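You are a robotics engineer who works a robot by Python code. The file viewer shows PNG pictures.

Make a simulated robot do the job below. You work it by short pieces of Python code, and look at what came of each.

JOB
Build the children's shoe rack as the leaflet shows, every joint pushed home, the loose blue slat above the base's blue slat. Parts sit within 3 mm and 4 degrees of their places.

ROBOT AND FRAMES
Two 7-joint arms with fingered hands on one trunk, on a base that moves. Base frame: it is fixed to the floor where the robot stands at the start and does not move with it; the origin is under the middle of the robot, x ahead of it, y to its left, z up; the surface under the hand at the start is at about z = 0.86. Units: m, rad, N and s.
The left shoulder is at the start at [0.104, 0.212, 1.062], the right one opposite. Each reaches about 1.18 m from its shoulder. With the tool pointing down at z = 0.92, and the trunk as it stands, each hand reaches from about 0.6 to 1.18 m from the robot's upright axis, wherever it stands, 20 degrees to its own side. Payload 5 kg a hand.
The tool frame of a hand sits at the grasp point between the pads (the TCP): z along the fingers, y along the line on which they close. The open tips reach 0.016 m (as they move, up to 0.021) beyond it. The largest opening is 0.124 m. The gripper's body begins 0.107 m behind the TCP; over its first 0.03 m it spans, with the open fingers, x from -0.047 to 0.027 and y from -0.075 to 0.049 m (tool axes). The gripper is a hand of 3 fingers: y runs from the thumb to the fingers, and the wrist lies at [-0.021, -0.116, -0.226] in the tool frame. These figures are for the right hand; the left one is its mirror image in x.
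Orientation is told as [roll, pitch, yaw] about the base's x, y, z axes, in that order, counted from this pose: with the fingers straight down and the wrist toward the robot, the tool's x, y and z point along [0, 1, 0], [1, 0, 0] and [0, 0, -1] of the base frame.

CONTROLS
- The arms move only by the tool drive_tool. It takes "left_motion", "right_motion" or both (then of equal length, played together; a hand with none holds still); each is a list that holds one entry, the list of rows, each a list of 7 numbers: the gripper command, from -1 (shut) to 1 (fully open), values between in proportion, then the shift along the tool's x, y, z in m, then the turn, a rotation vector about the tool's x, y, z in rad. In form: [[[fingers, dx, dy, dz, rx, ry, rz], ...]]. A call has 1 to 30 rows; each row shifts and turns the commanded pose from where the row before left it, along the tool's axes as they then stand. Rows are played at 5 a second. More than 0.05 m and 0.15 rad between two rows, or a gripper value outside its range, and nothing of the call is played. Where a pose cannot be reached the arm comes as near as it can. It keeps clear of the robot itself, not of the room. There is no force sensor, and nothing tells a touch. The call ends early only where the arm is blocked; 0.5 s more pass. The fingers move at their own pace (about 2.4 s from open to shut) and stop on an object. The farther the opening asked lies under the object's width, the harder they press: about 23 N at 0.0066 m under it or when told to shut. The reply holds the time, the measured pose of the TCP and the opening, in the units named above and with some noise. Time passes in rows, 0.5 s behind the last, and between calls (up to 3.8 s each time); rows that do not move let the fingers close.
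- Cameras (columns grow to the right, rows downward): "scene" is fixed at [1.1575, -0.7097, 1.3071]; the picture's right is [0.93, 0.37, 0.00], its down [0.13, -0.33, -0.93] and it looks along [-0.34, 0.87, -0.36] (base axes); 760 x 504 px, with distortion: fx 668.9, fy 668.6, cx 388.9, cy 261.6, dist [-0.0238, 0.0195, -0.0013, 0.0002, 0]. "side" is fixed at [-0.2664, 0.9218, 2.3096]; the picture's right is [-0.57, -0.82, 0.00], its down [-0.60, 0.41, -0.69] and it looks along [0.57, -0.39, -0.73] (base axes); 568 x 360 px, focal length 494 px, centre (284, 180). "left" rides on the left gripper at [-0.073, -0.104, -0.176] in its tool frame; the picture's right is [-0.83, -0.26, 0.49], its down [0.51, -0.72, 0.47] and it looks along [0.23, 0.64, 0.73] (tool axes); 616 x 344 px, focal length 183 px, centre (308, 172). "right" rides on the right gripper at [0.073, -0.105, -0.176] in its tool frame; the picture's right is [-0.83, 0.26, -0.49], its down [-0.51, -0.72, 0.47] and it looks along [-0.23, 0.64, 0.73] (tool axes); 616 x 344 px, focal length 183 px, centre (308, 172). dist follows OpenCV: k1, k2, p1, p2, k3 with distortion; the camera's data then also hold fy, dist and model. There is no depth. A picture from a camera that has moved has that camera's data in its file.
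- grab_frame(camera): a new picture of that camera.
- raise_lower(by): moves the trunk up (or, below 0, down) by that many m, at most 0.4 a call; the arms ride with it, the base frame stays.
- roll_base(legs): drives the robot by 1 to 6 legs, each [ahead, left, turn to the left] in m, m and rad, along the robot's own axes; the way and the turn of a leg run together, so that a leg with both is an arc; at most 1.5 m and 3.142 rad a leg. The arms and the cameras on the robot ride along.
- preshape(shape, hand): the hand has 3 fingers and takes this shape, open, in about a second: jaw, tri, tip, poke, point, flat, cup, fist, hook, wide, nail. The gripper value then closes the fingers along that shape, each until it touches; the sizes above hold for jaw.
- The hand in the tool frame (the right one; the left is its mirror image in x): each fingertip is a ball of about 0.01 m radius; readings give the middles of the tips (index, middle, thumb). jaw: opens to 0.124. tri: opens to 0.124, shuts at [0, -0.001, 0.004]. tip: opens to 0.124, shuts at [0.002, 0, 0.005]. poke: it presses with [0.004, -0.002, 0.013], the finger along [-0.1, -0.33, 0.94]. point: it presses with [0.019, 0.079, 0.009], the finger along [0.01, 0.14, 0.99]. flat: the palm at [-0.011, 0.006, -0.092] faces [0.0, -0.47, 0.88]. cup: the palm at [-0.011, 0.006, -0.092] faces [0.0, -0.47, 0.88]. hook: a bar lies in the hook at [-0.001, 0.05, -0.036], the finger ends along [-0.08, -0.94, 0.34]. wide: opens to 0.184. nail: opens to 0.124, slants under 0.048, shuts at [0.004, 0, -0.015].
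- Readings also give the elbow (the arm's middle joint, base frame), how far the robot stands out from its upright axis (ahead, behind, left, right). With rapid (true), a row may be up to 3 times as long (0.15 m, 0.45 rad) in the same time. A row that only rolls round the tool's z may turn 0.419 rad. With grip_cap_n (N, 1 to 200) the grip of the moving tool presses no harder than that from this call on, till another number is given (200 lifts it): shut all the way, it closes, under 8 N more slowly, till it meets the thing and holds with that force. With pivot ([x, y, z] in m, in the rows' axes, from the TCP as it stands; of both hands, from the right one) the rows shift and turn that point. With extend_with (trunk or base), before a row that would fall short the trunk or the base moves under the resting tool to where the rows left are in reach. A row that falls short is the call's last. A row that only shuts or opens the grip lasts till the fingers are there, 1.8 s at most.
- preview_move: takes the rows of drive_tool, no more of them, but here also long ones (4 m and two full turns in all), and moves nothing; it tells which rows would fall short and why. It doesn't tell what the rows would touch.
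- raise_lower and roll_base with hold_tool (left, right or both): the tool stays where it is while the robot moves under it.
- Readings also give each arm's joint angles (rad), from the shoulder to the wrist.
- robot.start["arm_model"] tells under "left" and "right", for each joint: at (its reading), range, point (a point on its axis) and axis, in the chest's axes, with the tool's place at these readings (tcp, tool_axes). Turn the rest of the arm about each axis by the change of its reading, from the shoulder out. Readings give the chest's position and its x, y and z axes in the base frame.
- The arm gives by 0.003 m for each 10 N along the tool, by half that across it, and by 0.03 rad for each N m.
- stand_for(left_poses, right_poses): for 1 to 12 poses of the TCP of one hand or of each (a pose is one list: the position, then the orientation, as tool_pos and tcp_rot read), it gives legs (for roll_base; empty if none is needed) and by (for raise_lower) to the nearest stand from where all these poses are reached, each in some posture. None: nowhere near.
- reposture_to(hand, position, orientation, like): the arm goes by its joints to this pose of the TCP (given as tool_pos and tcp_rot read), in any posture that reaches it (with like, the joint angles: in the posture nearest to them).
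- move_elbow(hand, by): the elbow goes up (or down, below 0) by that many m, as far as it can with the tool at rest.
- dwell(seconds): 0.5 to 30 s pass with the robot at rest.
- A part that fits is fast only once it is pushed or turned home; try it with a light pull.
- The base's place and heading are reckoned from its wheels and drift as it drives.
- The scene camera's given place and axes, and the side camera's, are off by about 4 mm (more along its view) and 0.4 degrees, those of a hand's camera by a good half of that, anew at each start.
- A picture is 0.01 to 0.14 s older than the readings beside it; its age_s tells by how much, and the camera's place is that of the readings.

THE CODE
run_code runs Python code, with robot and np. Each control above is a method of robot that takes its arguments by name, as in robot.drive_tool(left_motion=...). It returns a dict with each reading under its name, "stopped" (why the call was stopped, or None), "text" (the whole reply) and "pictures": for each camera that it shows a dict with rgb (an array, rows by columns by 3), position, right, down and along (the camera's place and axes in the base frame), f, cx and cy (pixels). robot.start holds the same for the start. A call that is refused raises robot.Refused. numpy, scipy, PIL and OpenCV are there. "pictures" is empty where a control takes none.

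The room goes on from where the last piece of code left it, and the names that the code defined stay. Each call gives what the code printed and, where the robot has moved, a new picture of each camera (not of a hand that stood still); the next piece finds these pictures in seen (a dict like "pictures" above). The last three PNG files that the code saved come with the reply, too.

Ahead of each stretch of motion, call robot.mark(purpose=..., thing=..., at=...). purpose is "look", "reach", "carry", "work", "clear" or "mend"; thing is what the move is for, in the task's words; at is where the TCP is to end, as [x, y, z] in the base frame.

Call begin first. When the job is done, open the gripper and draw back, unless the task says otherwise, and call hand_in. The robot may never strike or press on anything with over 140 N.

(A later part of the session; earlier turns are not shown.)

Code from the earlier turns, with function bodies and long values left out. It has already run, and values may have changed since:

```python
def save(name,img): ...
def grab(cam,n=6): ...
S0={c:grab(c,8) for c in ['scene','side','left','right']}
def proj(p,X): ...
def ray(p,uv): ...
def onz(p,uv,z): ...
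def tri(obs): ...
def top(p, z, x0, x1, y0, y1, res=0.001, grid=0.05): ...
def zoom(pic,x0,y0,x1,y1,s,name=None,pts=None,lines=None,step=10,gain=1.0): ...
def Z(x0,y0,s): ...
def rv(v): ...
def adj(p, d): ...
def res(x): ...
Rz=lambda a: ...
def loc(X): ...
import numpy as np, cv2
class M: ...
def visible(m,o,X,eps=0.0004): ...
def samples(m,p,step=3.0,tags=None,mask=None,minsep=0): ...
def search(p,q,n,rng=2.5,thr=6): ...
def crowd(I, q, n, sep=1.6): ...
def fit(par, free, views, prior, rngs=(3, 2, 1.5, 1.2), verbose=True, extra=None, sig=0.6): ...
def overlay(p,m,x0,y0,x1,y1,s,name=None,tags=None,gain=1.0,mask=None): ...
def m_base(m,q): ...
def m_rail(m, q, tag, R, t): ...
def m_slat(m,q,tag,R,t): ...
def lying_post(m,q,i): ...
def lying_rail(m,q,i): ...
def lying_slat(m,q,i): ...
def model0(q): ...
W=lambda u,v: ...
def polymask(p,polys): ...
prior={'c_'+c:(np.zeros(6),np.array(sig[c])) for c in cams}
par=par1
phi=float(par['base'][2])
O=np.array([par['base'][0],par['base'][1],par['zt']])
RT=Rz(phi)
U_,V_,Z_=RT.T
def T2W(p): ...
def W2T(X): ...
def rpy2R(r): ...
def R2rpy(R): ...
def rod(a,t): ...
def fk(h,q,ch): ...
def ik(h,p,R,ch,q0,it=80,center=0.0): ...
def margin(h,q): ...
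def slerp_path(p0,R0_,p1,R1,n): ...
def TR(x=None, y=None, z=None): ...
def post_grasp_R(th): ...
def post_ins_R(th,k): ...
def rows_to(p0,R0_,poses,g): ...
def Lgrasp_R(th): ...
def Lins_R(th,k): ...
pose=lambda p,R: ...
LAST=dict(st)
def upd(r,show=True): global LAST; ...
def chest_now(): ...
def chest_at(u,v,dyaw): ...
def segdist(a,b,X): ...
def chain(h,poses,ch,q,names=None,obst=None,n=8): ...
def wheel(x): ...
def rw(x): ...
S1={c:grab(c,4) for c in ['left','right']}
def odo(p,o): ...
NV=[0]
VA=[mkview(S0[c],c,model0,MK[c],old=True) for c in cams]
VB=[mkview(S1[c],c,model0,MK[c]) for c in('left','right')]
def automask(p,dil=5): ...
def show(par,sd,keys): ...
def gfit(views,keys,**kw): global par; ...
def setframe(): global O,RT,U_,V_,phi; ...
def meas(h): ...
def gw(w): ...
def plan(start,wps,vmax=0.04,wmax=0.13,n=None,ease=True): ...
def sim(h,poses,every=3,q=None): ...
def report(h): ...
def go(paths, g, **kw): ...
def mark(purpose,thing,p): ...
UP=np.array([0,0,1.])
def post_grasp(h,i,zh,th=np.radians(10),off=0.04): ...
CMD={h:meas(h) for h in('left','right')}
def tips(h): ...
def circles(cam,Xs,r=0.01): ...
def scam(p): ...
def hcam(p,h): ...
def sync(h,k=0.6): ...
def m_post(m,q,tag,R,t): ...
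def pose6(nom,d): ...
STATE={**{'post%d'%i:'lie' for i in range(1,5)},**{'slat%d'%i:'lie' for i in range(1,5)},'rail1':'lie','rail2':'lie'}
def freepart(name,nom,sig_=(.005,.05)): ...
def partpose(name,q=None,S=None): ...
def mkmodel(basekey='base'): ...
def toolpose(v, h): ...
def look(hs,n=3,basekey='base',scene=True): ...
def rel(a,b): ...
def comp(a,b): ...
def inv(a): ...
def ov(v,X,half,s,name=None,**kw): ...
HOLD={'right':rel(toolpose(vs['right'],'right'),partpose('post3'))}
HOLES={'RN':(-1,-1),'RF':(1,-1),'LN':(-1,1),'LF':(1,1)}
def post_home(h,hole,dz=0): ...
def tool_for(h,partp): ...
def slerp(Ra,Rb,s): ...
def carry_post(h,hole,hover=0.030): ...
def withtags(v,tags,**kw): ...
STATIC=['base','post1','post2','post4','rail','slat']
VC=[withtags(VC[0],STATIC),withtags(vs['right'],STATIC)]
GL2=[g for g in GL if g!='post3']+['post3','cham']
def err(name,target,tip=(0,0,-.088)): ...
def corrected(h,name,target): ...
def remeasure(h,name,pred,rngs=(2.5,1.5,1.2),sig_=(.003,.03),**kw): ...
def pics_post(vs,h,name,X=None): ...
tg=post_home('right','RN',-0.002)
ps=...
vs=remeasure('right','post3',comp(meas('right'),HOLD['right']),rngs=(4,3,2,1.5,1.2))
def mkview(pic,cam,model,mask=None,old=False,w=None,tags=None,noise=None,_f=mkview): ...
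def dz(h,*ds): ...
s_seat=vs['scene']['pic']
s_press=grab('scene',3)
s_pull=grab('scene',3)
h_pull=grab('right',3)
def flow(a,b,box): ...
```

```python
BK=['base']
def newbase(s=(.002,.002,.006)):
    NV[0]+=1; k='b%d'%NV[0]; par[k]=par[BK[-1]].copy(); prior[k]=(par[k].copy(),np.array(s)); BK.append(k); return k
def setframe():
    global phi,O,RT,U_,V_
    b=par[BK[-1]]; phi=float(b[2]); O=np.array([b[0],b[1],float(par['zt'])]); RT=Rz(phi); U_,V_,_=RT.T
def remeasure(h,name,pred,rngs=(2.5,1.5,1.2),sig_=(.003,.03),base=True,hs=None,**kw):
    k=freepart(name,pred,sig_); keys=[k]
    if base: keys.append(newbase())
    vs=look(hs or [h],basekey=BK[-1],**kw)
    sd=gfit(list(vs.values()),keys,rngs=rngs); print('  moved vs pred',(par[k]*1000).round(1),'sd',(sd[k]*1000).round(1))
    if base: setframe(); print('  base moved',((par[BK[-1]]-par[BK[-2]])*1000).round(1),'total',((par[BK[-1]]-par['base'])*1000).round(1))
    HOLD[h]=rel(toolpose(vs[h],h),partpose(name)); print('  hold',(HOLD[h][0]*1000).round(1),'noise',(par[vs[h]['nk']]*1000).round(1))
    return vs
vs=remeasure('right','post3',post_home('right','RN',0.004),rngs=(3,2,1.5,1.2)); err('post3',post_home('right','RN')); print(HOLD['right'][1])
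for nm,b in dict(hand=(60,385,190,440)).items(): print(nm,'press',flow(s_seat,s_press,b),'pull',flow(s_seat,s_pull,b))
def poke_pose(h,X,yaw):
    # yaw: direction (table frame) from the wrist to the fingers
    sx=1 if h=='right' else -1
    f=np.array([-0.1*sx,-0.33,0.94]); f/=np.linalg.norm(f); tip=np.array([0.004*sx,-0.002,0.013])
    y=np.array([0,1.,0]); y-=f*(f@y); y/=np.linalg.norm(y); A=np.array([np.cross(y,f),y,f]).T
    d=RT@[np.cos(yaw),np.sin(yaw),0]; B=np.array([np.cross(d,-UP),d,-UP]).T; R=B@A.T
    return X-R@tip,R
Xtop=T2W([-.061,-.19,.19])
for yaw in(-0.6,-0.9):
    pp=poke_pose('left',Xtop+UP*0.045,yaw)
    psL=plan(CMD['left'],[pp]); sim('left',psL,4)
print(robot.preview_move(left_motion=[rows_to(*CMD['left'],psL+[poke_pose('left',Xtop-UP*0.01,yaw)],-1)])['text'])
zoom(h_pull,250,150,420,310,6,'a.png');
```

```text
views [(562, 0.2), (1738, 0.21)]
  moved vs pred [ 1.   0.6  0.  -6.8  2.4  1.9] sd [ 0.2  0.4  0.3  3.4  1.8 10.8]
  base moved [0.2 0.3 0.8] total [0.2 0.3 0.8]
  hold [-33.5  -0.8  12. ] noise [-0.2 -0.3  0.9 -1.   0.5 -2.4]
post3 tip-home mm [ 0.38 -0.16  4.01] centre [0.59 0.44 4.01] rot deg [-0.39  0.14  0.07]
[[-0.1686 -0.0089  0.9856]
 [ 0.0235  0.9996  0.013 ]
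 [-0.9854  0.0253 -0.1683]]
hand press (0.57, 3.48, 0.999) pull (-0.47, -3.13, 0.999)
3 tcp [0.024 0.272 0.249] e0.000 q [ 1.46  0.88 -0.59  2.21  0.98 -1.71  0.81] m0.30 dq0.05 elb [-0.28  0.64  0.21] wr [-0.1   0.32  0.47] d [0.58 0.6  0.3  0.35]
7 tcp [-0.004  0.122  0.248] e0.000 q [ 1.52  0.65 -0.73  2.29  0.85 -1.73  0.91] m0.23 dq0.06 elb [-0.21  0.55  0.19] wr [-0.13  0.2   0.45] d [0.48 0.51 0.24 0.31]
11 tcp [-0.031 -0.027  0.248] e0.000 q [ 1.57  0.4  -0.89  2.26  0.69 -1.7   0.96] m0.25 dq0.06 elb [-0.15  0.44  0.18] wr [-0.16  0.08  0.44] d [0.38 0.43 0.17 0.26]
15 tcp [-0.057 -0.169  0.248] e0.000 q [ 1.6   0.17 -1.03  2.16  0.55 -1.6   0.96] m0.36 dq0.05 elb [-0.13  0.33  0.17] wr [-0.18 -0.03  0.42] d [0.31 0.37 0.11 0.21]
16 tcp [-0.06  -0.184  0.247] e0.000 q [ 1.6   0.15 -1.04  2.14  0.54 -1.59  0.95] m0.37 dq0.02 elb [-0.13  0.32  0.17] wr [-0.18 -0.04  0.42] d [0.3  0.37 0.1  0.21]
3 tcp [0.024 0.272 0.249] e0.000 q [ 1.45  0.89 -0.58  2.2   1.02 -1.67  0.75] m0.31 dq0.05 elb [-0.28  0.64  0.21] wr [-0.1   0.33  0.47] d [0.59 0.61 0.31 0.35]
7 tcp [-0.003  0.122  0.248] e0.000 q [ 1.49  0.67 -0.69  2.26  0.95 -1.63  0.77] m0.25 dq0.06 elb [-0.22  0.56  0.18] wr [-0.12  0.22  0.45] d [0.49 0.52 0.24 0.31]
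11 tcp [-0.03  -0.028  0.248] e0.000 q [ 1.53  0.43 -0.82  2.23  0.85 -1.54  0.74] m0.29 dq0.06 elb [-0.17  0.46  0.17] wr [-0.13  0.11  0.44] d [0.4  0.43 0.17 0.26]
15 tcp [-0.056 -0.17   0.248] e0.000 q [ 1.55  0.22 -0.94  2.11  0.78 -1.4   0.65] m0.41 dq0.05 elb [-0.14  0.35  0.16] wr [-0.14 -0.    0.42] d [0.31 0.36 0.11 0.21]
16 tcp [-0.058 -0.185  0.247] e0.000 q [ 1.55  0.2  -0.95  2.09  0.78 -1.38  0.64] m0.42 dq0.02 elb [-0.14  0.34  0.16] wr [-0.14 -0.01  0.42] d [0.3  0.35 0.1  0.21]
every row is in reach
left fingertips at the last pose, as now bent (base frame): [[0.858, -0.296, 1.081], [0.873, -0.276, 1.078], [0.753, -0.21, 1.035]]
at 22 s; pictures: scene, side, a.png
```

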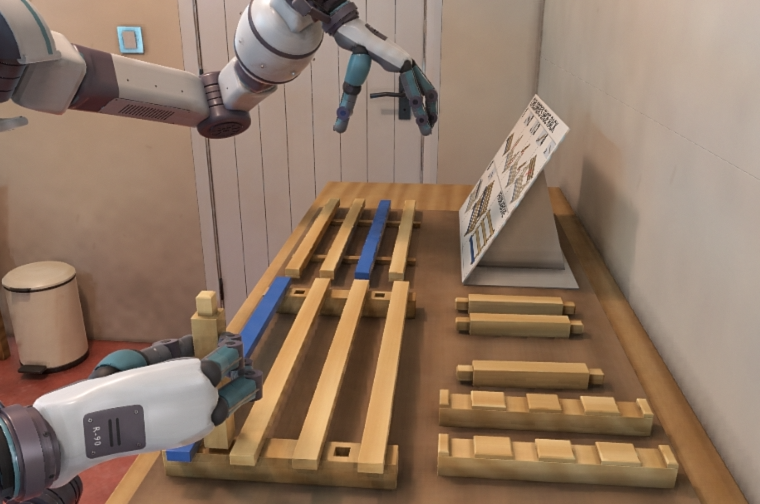

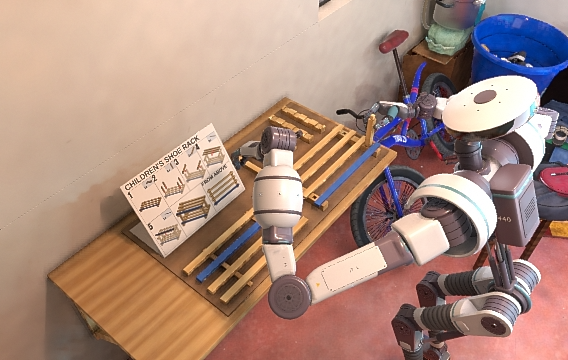

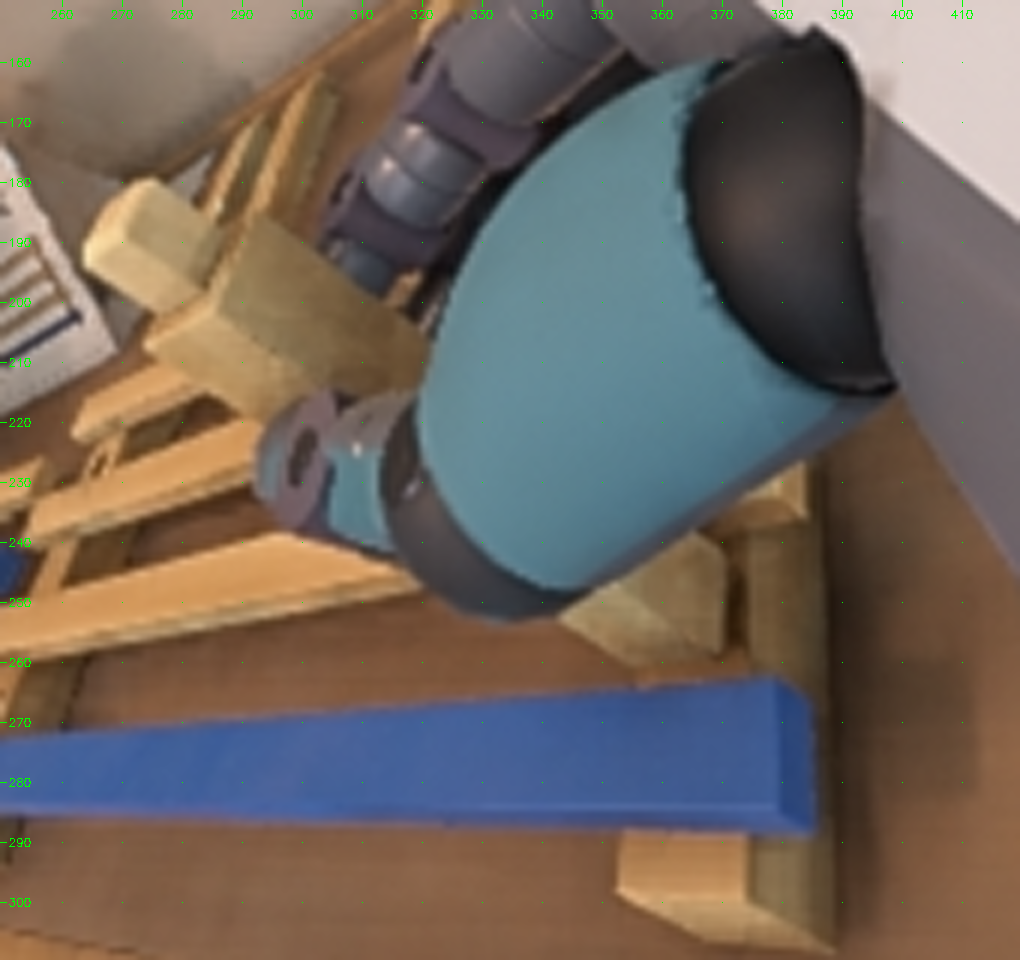

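```python
mark('reach','top of the post, to press it home',pp[0])
r=upd(robot.preshape(shape='poke',hand='left'),False); print(LAST['left_shape'],LAST['left_fingertips'],LAST['left_gripper_width'],LAST['time_s'])
YL=-0.9
pp=poke_pose('left',T2W([-.061,-.19,.19])+UP*0.04,YL)
psL=plan(CMD['left'],[pp])
psR=plan(CMD['right'],[corrected('right','post3',post_home('right','RN',0.0225))],vmax=0.005,ease=False)
r=go({'left':psL,'right':psR},{'left':1.0,'right':-1}); print(LAST['left_fingertips'],LAST['right_fingertips'])
vs=remeasure('right','post3',post_home('right','RN',0.0225),hs=['right','left']); err('post3',post_home('right','RN'))
print('left noise',par[vs['left']['nk']]*1000)
c=vs['scene']['cam'](par); a=zoom(c,150,190,290,330,6,lines=circles(c,tips('left')))
save('a.png',np.hstack([a,ov(vs['left'],partpose('post3')[0]+UP*.05,70,6)]))
```

```text
poke [[-0.0038, 0.0061, 0.0041], [0.0126, -0.0041, -0.0528], [-0.0158, -0.0009, -0.0443]] 0.0001 23.9
["left joints allow a turn about the tool's z of: [3.665, -2.094]", "right joints allow a turn about the tool's z of: [2.967, -3.316]"]
left t 28.5 tcp(T) [ -58.2 -187.9  241.2] meas-cmd mm [-0.  -3.  -1.2] mrad [-1.3 -3.4 -2.9] w 0.0001 elb [-0.14  0.34  0.15] q [ 1.54  0.19 -0.96  2.09  0.76 -1.38  0.64]
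right t 28.5 tcp(T) [ -62.3 -196.5  157.6] meas-cmd mm [-0.4  3.3  0.8] mrad [ 1.5  3.3 -0.9] w 0.014 elb [-0.59 -0.58  0.19] q [ 0.16  1.19  0.1   2.12  2.43 -0.46  0.15]
[[-0.0048, 0.0013, 0.0042], [0.0123, -0.0045, -0.0567], [-0.0093, -0.0035, -0.0499]] [[0.0086, 0.0144, 0.0056], [-0.0158, 0.0162, 0.0048], [-0.0016, -0.0199, 0.0023]]
views [(555, 0.21), (396, 0.2), (1796, 0.23)]
  moved vs pred [  1.1  -0.3  -1.8   5.4 -18.7  24.1] sd [0.1 0.3 0.2 2.7 1.5 9.9]
  base moved [0.6 0.  2.9] total [0.8 0.3 3.7]
  hold [-34.8   1.1  12.5] noise [ 0.5 -0.4  0.9 -1.4  1.  -2.2]
post3 tip-home mm [ 1.66  0.48 20.74] centre [ 0.02 -0.01 20.73] rot deg [ 0.31 -1.07  1.21]
left noise [-1.3237  2.1895  0.0717 -3.5636 -1.6777  0.3076]
at 29 s; pictures: scene, right, left, side, a.png
```

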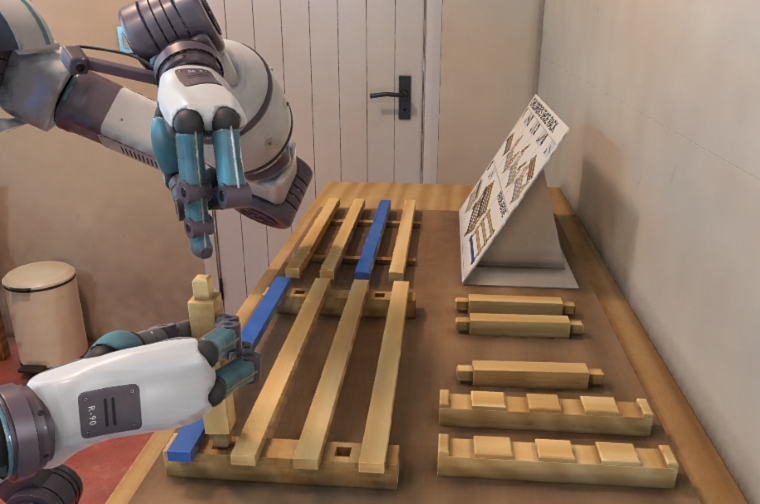

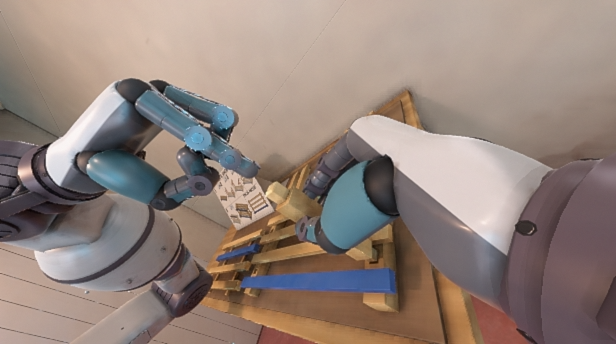

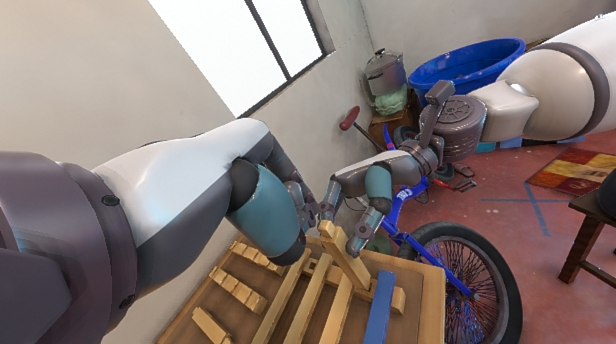

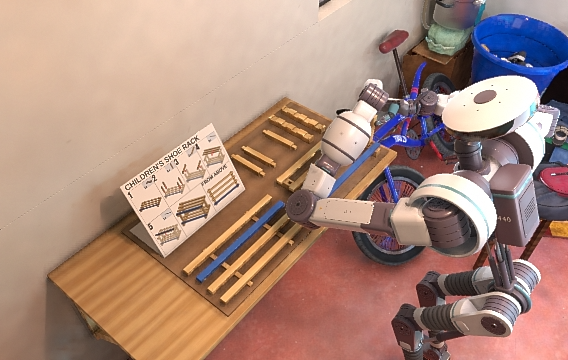

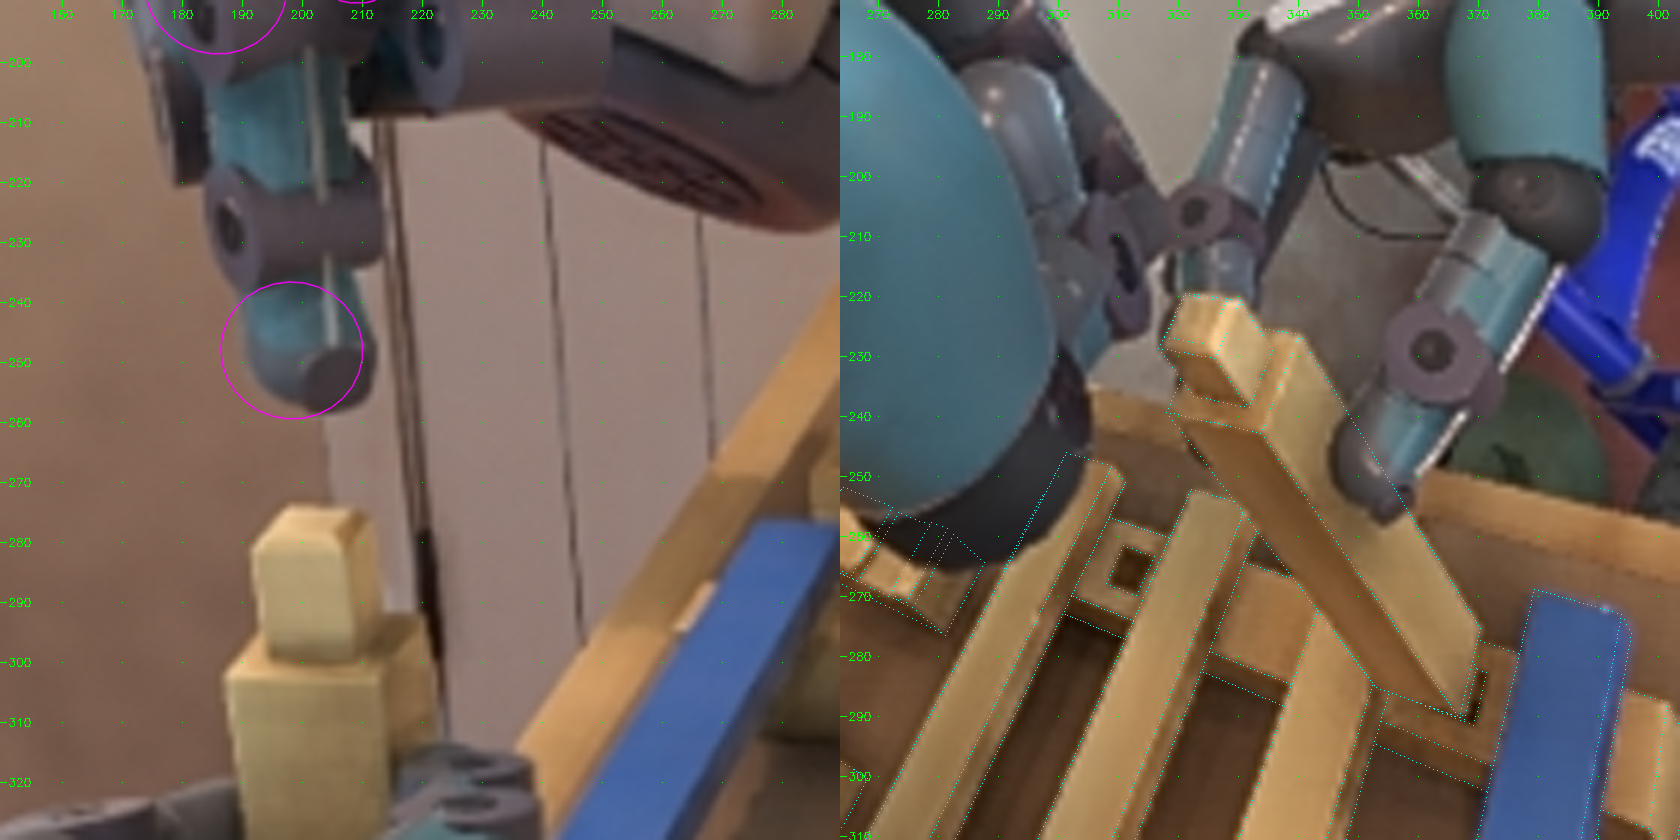

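```python
VC+= [withtags(vs['left'],STATIC+[]),withtags(vs['right'],STATIC),withtags(vs['scene'],STATIC)]
sd=gfit(VA+VB+VC,GL2+[BK[-1]],rngs=(1.5,1.2,1.2)); show(par,sd,['base',BK[-1],'zt','odo','c_right','c_left','c_scene','pdim','bdim']+[v['nk'] for v in VC if 'nk' in v]); setframe()
sd=gfit(list(vs.values()),[STATE['post3'][1]],rngs=(1.5,1.2)); err('post3',post_home('right','RN'))
c=vs['scene']['cam'](par); a=zoom(c,170,210,240,280,12,lines=circles(c,tips('left')))
c2=vs['right']['cam'](par); b=zoom(c2,215,130,285,200,12,lines=circles(c2,tips('left')))
save('a.png',np.hstack([a,b])); print(W2T(tips('left')[0]))
```

```text
views [(1863, 0.21), (392, 0.13), (1135, 0.19), (813, 0.14), (1113, 0.19), (714, 0.17), (555, 0.23), (376, 0.16), (453, 0.18), (330, 0.18), (482, 0.2), (1729, 0.22)]
base [ 0.8094 -0.0559  0.2857] +- [0.0006 0.0006 0.0014]
b18 [ 0.8102 -0.0556  0.2895] +- [0.0006 0.0007 0.0014]
zt 0.8697813368561138 +- [0.0008]
odo [-0.0007  0.0001  0.0005] +- [0.001  0.0011 0.0016]
c_right [-0.0005  0.0018  0.0021  0.0039  0.0013  0.0037] +- [0.0007 0.0006 0.0009 0.0011 0.0014 0.0014]
c_left [-0.0006  0.0002 -0.0014  0.0064  0.002  -0.0013] +- [0.0009 0.0009 0.0009 0.0016 0.0016 0.0015]
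c_scene [ 0.002  -0.0003 -0.0035 -0.0025  0.0068 -0.0028] +- [0.0019 0.0009 0.0018 0.0005 0.0016 0.0008]
pdim [0.1403 0.0237 0.0198 0.014 ] +- [0.0003 0.0001 0.0003 0.0001]
bdim [0.2305 0.0303 0.0296 0.3804 0.0612 0.0145] +- [0.0004 0.0002 0.0002 0.0006 0.0002 0.0002]
n7 [-0.0008  0.0002  0.     -0.0013 -0.0004 -0.0013] +- [0.0006 0.0006 0.0006 0.0014 0.0016 0.0012]
n9 [-0.0005  0.0004 -0.0005 -0.0002 -0.0007  0.0008] +- [0.0007 0.0007 0.0007 0.0014 0.0014 0.0015]
n20 [-0.0004  0.0006  0.0001 -0.0013 -0.0007 -0.0005] +- [0.0008 0.0008 0.0007 0.0017 0.0016 0.0016]
n19 [ 0.0001 -0.      0.0004 -0.001   0.0009 -0.0015] +- [0.0007 0.0007 0.0007 0.0014 0.0014 0.0015]
views [(550, 0.2), (399, 0.19), (1820, 0.22)]
post3 tip-home mm [ 1.58  0.9  20.38] centre [-0.04  0.24 20.36] rot deg [ 0.42 -1.05  1.03]
[-0.0608 -0.1923  0.2376]
at 29 s; pictures: a.png
```

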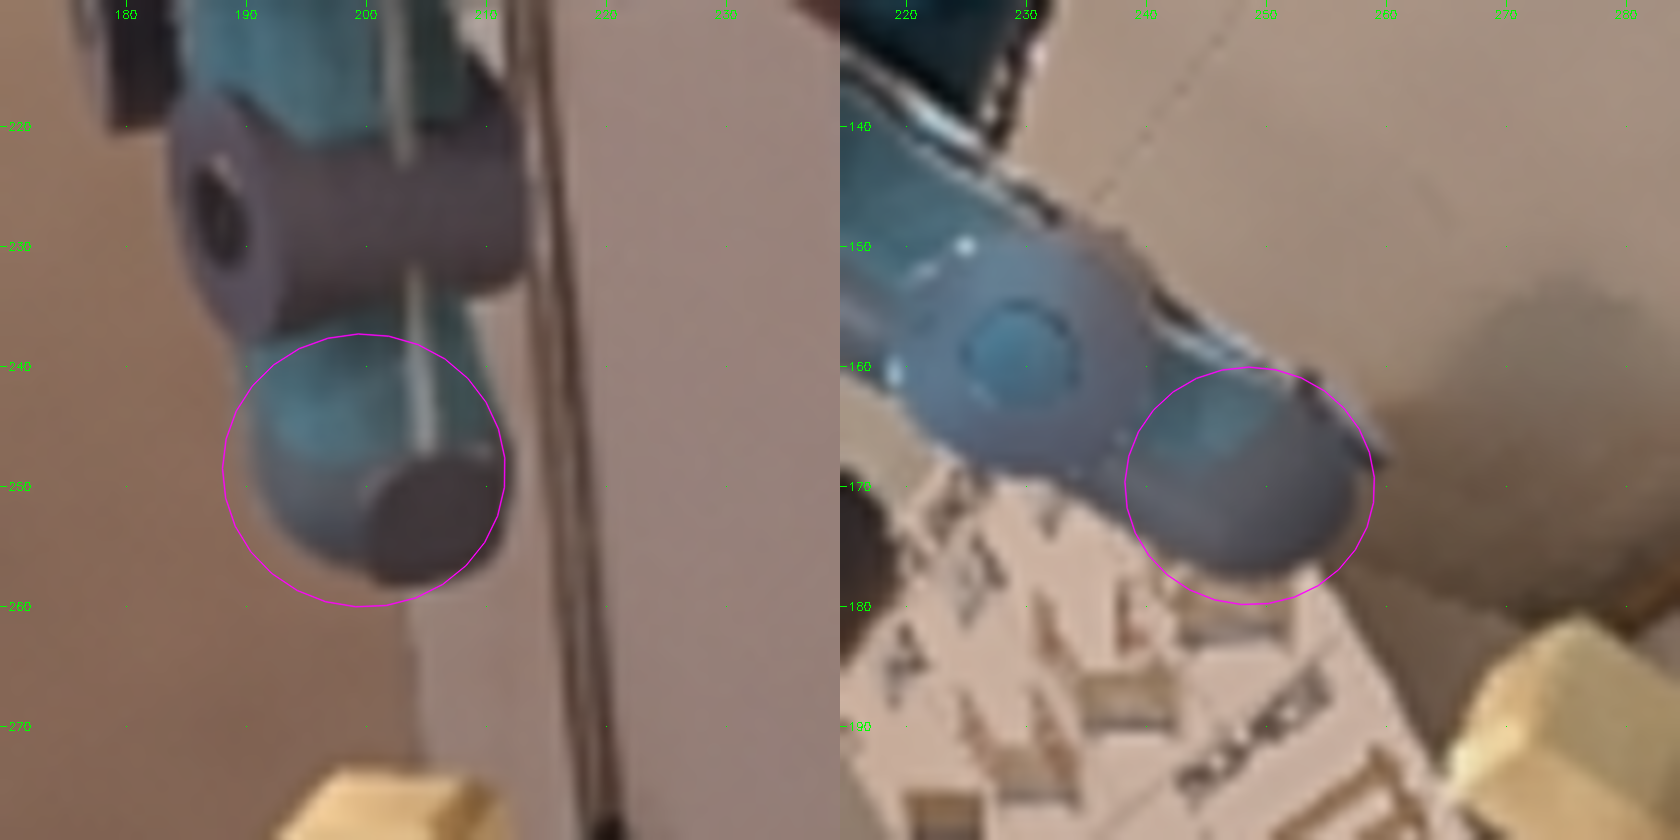

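```python
ZTOP=float(par['bdim'][2]+par['pdim'][0]+par['pdim'][2])
def post_top(hole): 
    su,sv=HOLES[hole]; return T2W([su*par['bdim'][4],sv*par['bdim'][3]/2,ZTOP])
mark('work','post',post_top('RN')+UP*0.012)
psR=plan(CMD['right'],[corrected('right','post3',post_home('right','RN',0.0195)),corrected('right','post3',post_home('right','RN',-0.0005))],vmax=0.0045,ease=False)
d=post_top('RN')+UP*0.009-tips('left')[0]; print(d@RT)
Lc=(CMD['left'][0]+d,CMD['left'][1])   # commanded pose at first touch
psL=plan(CMD['left'],[(Lc[0]+UP*0.018,Lc[1])],n=len(psR),ease=False)+[(Lc[0]+UP*z,Lc[1]) for z in(.009,.003,-.001,-.005,-.008,-.008)]
r=go({'left':psL,'right':psR},{'left':1.0,'right':-1}); print(LAST['left_fingertips'],LAST['right_fingertips'],W2T(tips('left')[0]))
s_press2=grab('scene',3); h2=grab('right',3)
for nm,b in dict(posttop=(186,305,225,335),blueend=(160,455,200,480),s4end=(350,455,402,495)).items(): print(nm,flow(s_seat,s_press2,b))
save('a.png',np.hstack([zoom(s_press2,155,230,270,490,3.5),zoom(h2,200,130,400,312,5)]))
```

```text
[-0.0004  0.0021 -0.0389]
["left joints allow a turn about the tool's z of: [3.665, -1.047]", "right joints allow a turn about the tool's z of: [2.967, -3.316]"]
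left t 31.1 tcp(T) [ -59.2 -182.2  200.6] meas-cmd mm [-0.6 -0.1  5.6] mrad [-11.1  -3.9  -1.9] w 0.0001 elb [-0.16  0.36  0.12] q [ 1.47  0.22 -0.99  2.1   0.71 -1.32  0.62]
right t 31.1 tcp(T) [ -62.  -196.6  136.5] meas-cmd mm [-0.6  2.4  1.1] mrad [ 0.2 -1.8 -3. ] w 0.0139 elb [-0.6  -0.58  0.18] q [ 0.16  1.18  0.08  2.11  2.4  -0.44  0.15]
[[-0.0051, 0.0021, 0.0044], [0.0123, -0.0045, -0.0567], [-0.0093, -0.0035, -0.0499]] [[0.0086, 0.0144, 0.0056], [-0.0158, 0.0162, 0.0048], [-0.0004, -0.0201, 0.0033]] [-0.0616 -0.1882  0.1977]
posttop (1.01, 0.79, 0.931)
blueend (1.51, 0.19, 0.994)
s4end (1.59, 0.45, 0.978)
at 31 s; pictures: scene, right, left, side, a.png
```

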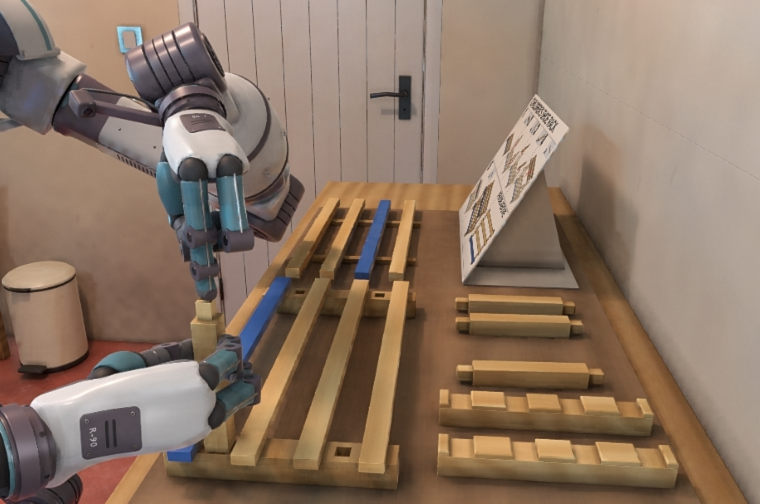

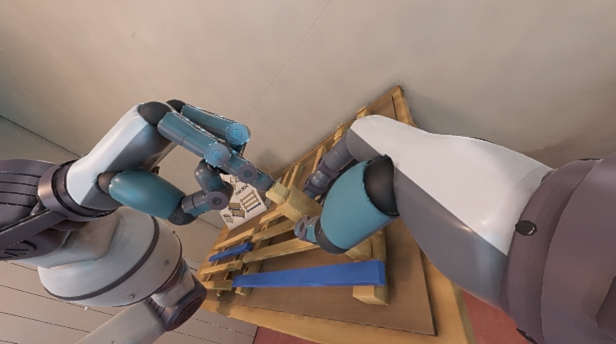

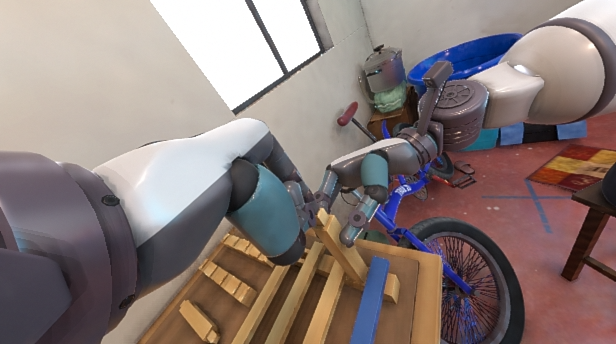

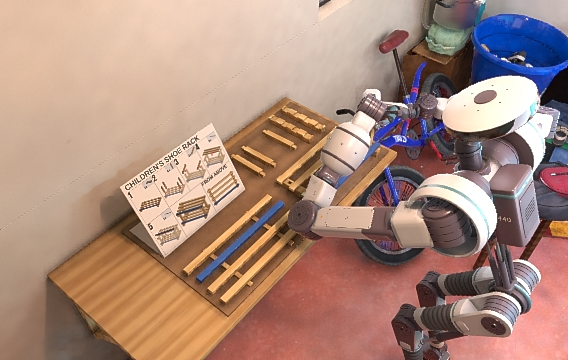

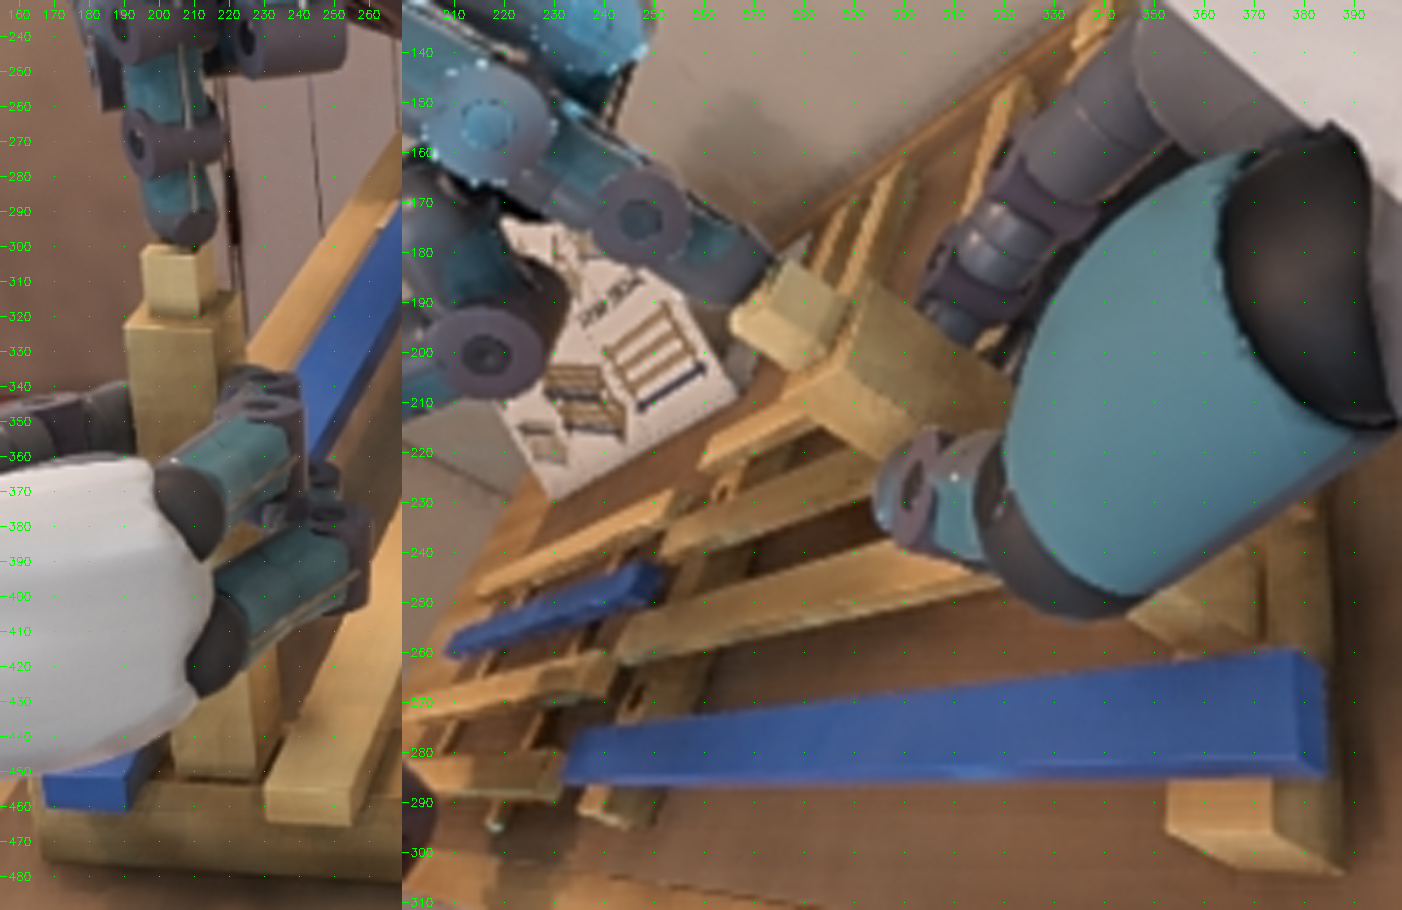

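```python
r=go({'left':[(Lc[0]+UP*z,Lc[1]) for z in(-.011,-.0145,-.0145)]},{'left':1.0}); print(LAST['left_fingertips'],W2T(tips('left')[0]))
s_press3=grab('scene',3)
BX=dict(posttop=(186,305,225,335),blueend=(160,455,200,480),s4end=(350,455,402,495),Lend=(385,275,420,322))
for nm,b in BX.items(): print(nm,flow(s_press2,s_press3,b))
r=go({'left':[(Lc[0]+UP*z,Lc[1]) for z in(-.004,.012,.025,.03)],'right':dz('right',0,0,.002,.004)},{'left':1.0,'right':-1}); print(LAST['right_fingertips'])
s_pull2=grab('scene',3)
for nm,b in BX.items(): print(nm,flow(s_press3,s_pull2,b))
save('a.png',np.hstack([zoom(p,155,285,270,490,4.4) for p in(s_press2,s_press3,s_pull2)]))
```

```text
["left joints allow a turn about the tool's z of: [3.665, -1.047]"]
left t 32.0 tcp(T) [ -58.9 -182.7  198.4] meas-cmd mm [-0.3 -0.6  9.9] mrad [-12.7 -10.   -1.5] w 0.0001 elb [-0.16  0.36  0.12] q [ 1.47  0.22 -0.99  2.1   0.7  -1.31  0.62]
[[-0.0051, 0.0021, 0.0044], [0.0123, -0.0045, -0.0567], [-0.0093, -0.0035, -0.0499]] [-0.0612 -0.1887  0.1955]
posttop (-0.36, -0.2, 0.991)
blueend (-0.15, 0.0, 0.999)
s4end (-0.01, -0.02, 0.999)
Lend (-0.05, 0.01, 1.0)
["left joints allow a turn about the tool's z of: [3.665, -2.094]", "right joints allow a turn about the tool's z of: [2.967, -3.316]"]
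left t 33.9 tcp(T) [ -57.8 -183.4  230.6] meas-cmd mm [ 0.8 -1.4 -2.4] mrad [-1.5  0.1 -1.9] w 0.0001 elb [-0.14  0.35  0.15] q [ 1.53  0.2  -0.96  2.1   0.76 -1.37  0.63]
right t 33.9 tcp(T) [ -62.4 -196.6  139.4] meas-cmd mm [-1.   2.4  0. ] mrad [ 0.3  0.2 -1. ] w 0.0138 elb [-0.6  -0.58  0.18] q [ 0.15  1.19  0.09  2.11  2.41 -0.44  0.16]
[[0.008, 0.0142, 0.0044], [-0.0158, 0.0162, 0.0048], [-0.0004, -0.0201, 0.0033]]
posttop (-0.11, -4.17, 0.965)
blueend (0.16, -0.05, 0.998)
s4end (-0.03, 0.01, 0.998)
Lend (0.17, -0.21, 0.988)
at 34 s; pictures: scene, right, left, side, a.png
```

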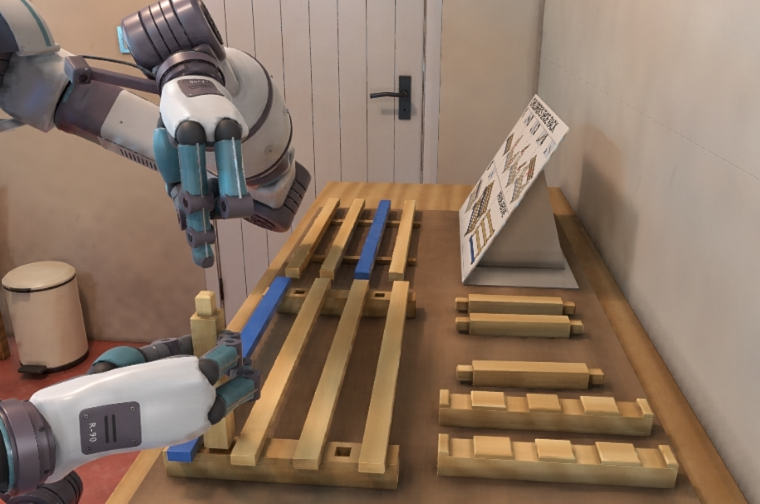

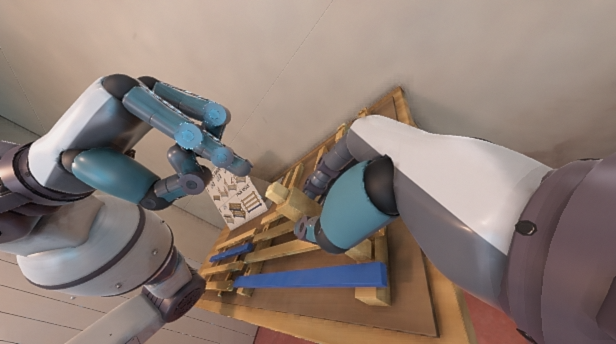

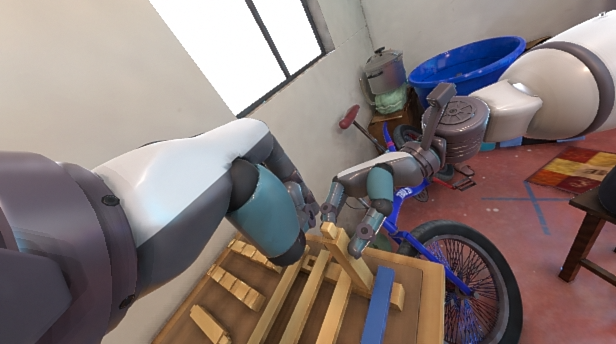

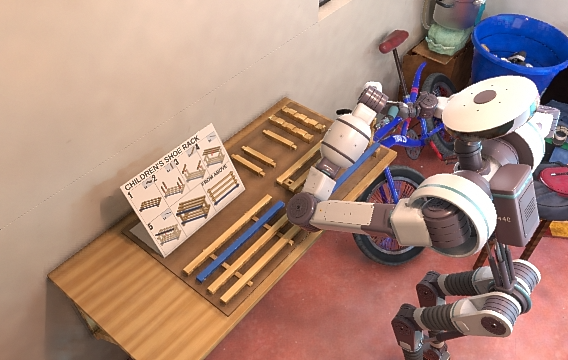

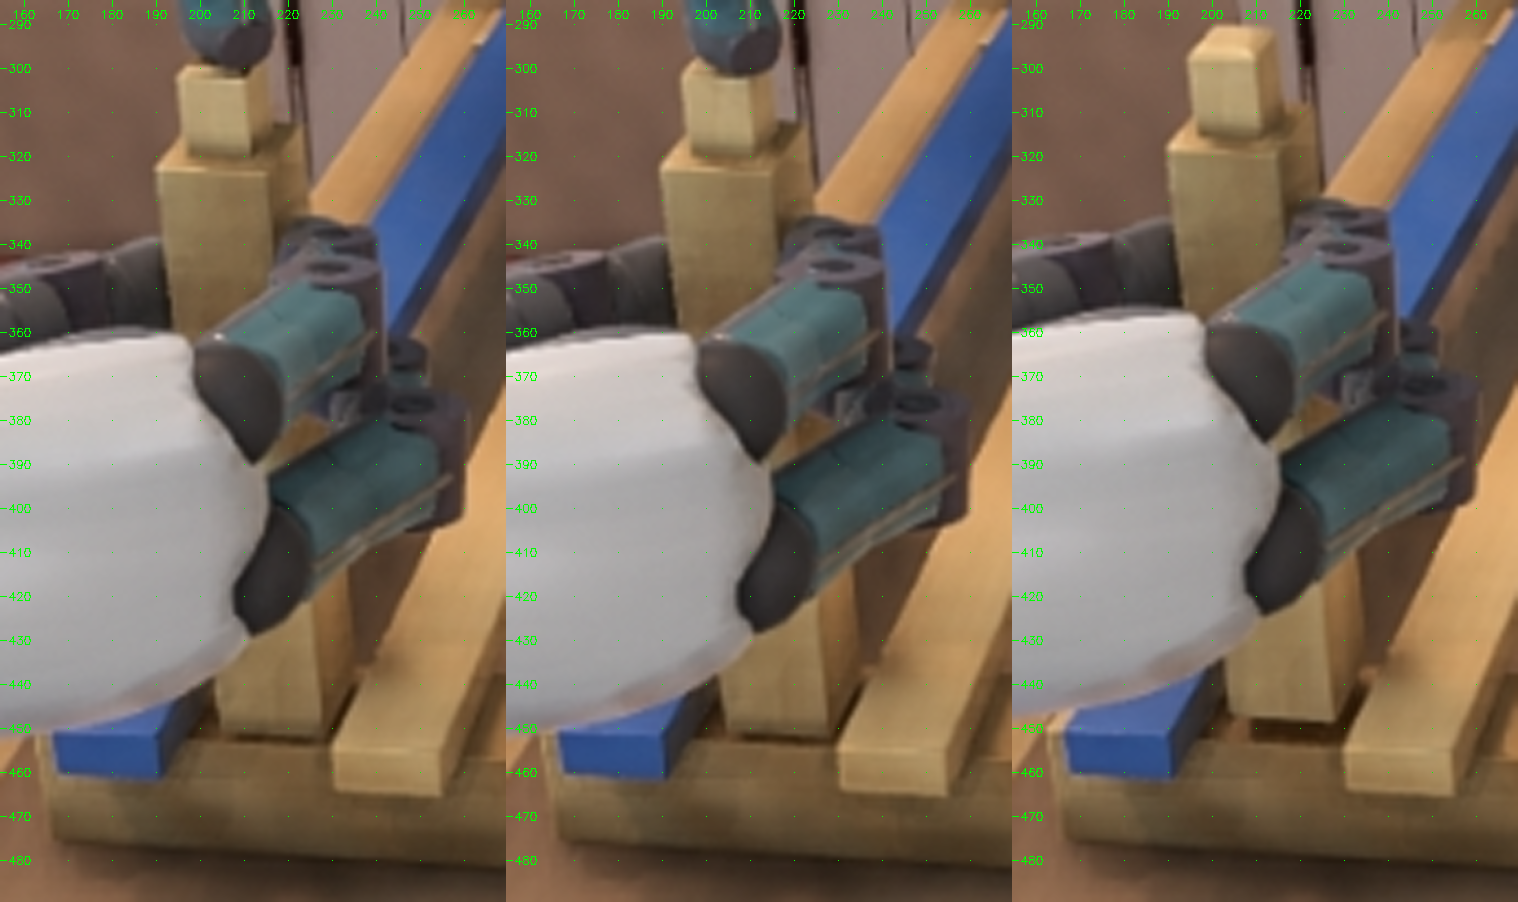

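```python
def m_post2(m,q,tag,R,t,d):
    Lp,wp=d[:2]; cl,cw=q['cham']
    m.box(tag,R,t,[-wp/2,-wp/2,-Lp/2],[wp/2,wp/2,Lp/2]); sq=np.array([(-1,-1),(1,-1),(1,1),(-1,1)],float)
    for s_,lt,wt in((1,d[2],d[3]),(-1,d[4],d[5])):
        z0,z1,z2=s_*Lp/2,s_*(Lp/2+lt-cl),s_*(Lp/2+lt)
        m.box(tag,R,t,[-wt/2,-wt/2,min(z0,z1)],[wt/2,wt/2,max(z0,z1)]); e=wt/2-cw
        m.box(tag,R,t,[-e,-e,min(z1,z2)],[e,e,max(z1,z2)],edges=False); m.poly(tag,R,t,[[a*e,b*e,z2] for a,b in sq])
def mtest(q):
    m=M(); m_base(m,q)
    for i in range(1,5):
        x,y,a=q['post%d'%i]; m_post2(m,q,'post%d'%i,Rz(a)@rv([0,-np.pi/2,0]),np.array([x,y,q['zt']+q['pdim'][1]/2]),q['pd%d'%i])
    for i in(1,2): lying_rail(m,q,i)
    return m.done()
pt=dict(par); pr_=dict(prior)
for i in range(1,5): pt['pd%d'%i]=np.array([.14,.024,.02,.014,.02,.014]); pr_['pd%d'%i]=(pt['pd%d'%i].copy(),.003)
vv=[{**v,'model':mtest,'tags':['post']} for v in VA+VB]
o,sd=fit(pt,['pd%d'%i for i in range(1,5)]+['post%d'%i for i in range(1,5)],vv,pr_,rngs=(2,1.5,1.2))
for i in range(1,5): print(o['pd%d'%i]*1000,sd['pd%d'%i]*1000)
# seat depth while pressed
k=freepart('post3',post_home('right','RN'),(.003,.03)); f=mkmodel(BK[-1])
v=[mkview(s_press2,'scene',f,automask(s_press2)),mkview(h2,'right',f,automask(h2))]
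sd=gfit(v,[k],rngs=(2,1.5,1.2)); err('post3',post_home('right','RN')); print(sd[k]*1000)
save('a.png',np.hstack([zoom(s_press3,190,425,250,475,13,gain=1.5),zoom(s_pull2,190,425,250,475,13,gain=1.5)]))
save('b.png',np.hstack([zoom(S0['scene'],200,430,240,460,18,gain=2),zoom(S0['scene'],322,436,362,466,18,gain=2)]))
zoom(S1['left'],495,240,555,280,18,'c.png',gain=1.8);
```

```text
views [(385, 0.17), (30, 0.11), (182, 0.14), (96, 0.07), (238, 0.16), (139, 0.14), (268, 0.17)]
[139.6357  23.9176  20.6815  14.028   20.0909  13.6146] [0.7706 0.3396 1.1384 0.4982 1.3759 0.6666]
[140.096   23.784   19.6687  13.9208  19.9879  14.0356] [0.8133 0.318  1.1697 0.4534 1.3512 0.5152]
[140.3407  23.9921  19.9069  13.9225  20.1167  13.8609] [0.6104 0.2638 0.8736 0.3881 1.1396 0.4338]
[140.4637  23.8067  19.9548  14.0778  20.8525  13.6913] [0.5313 0.2373 0.5662 0.2729 0.7959 0.429 ]
views [(1777, 0.22), (581, 0.21)]
post3 tip-home mm [-0.61  0.1   0.2 ] centre [-0.57 -0.15  0.2 ] rot deg [ 0.16  0.03 -0.11]
[ 0.1732  0.3665  0.2638  3.0012  1.7741 11.1741]
at 34 s; pictures: a.png, b.png, c.png
```

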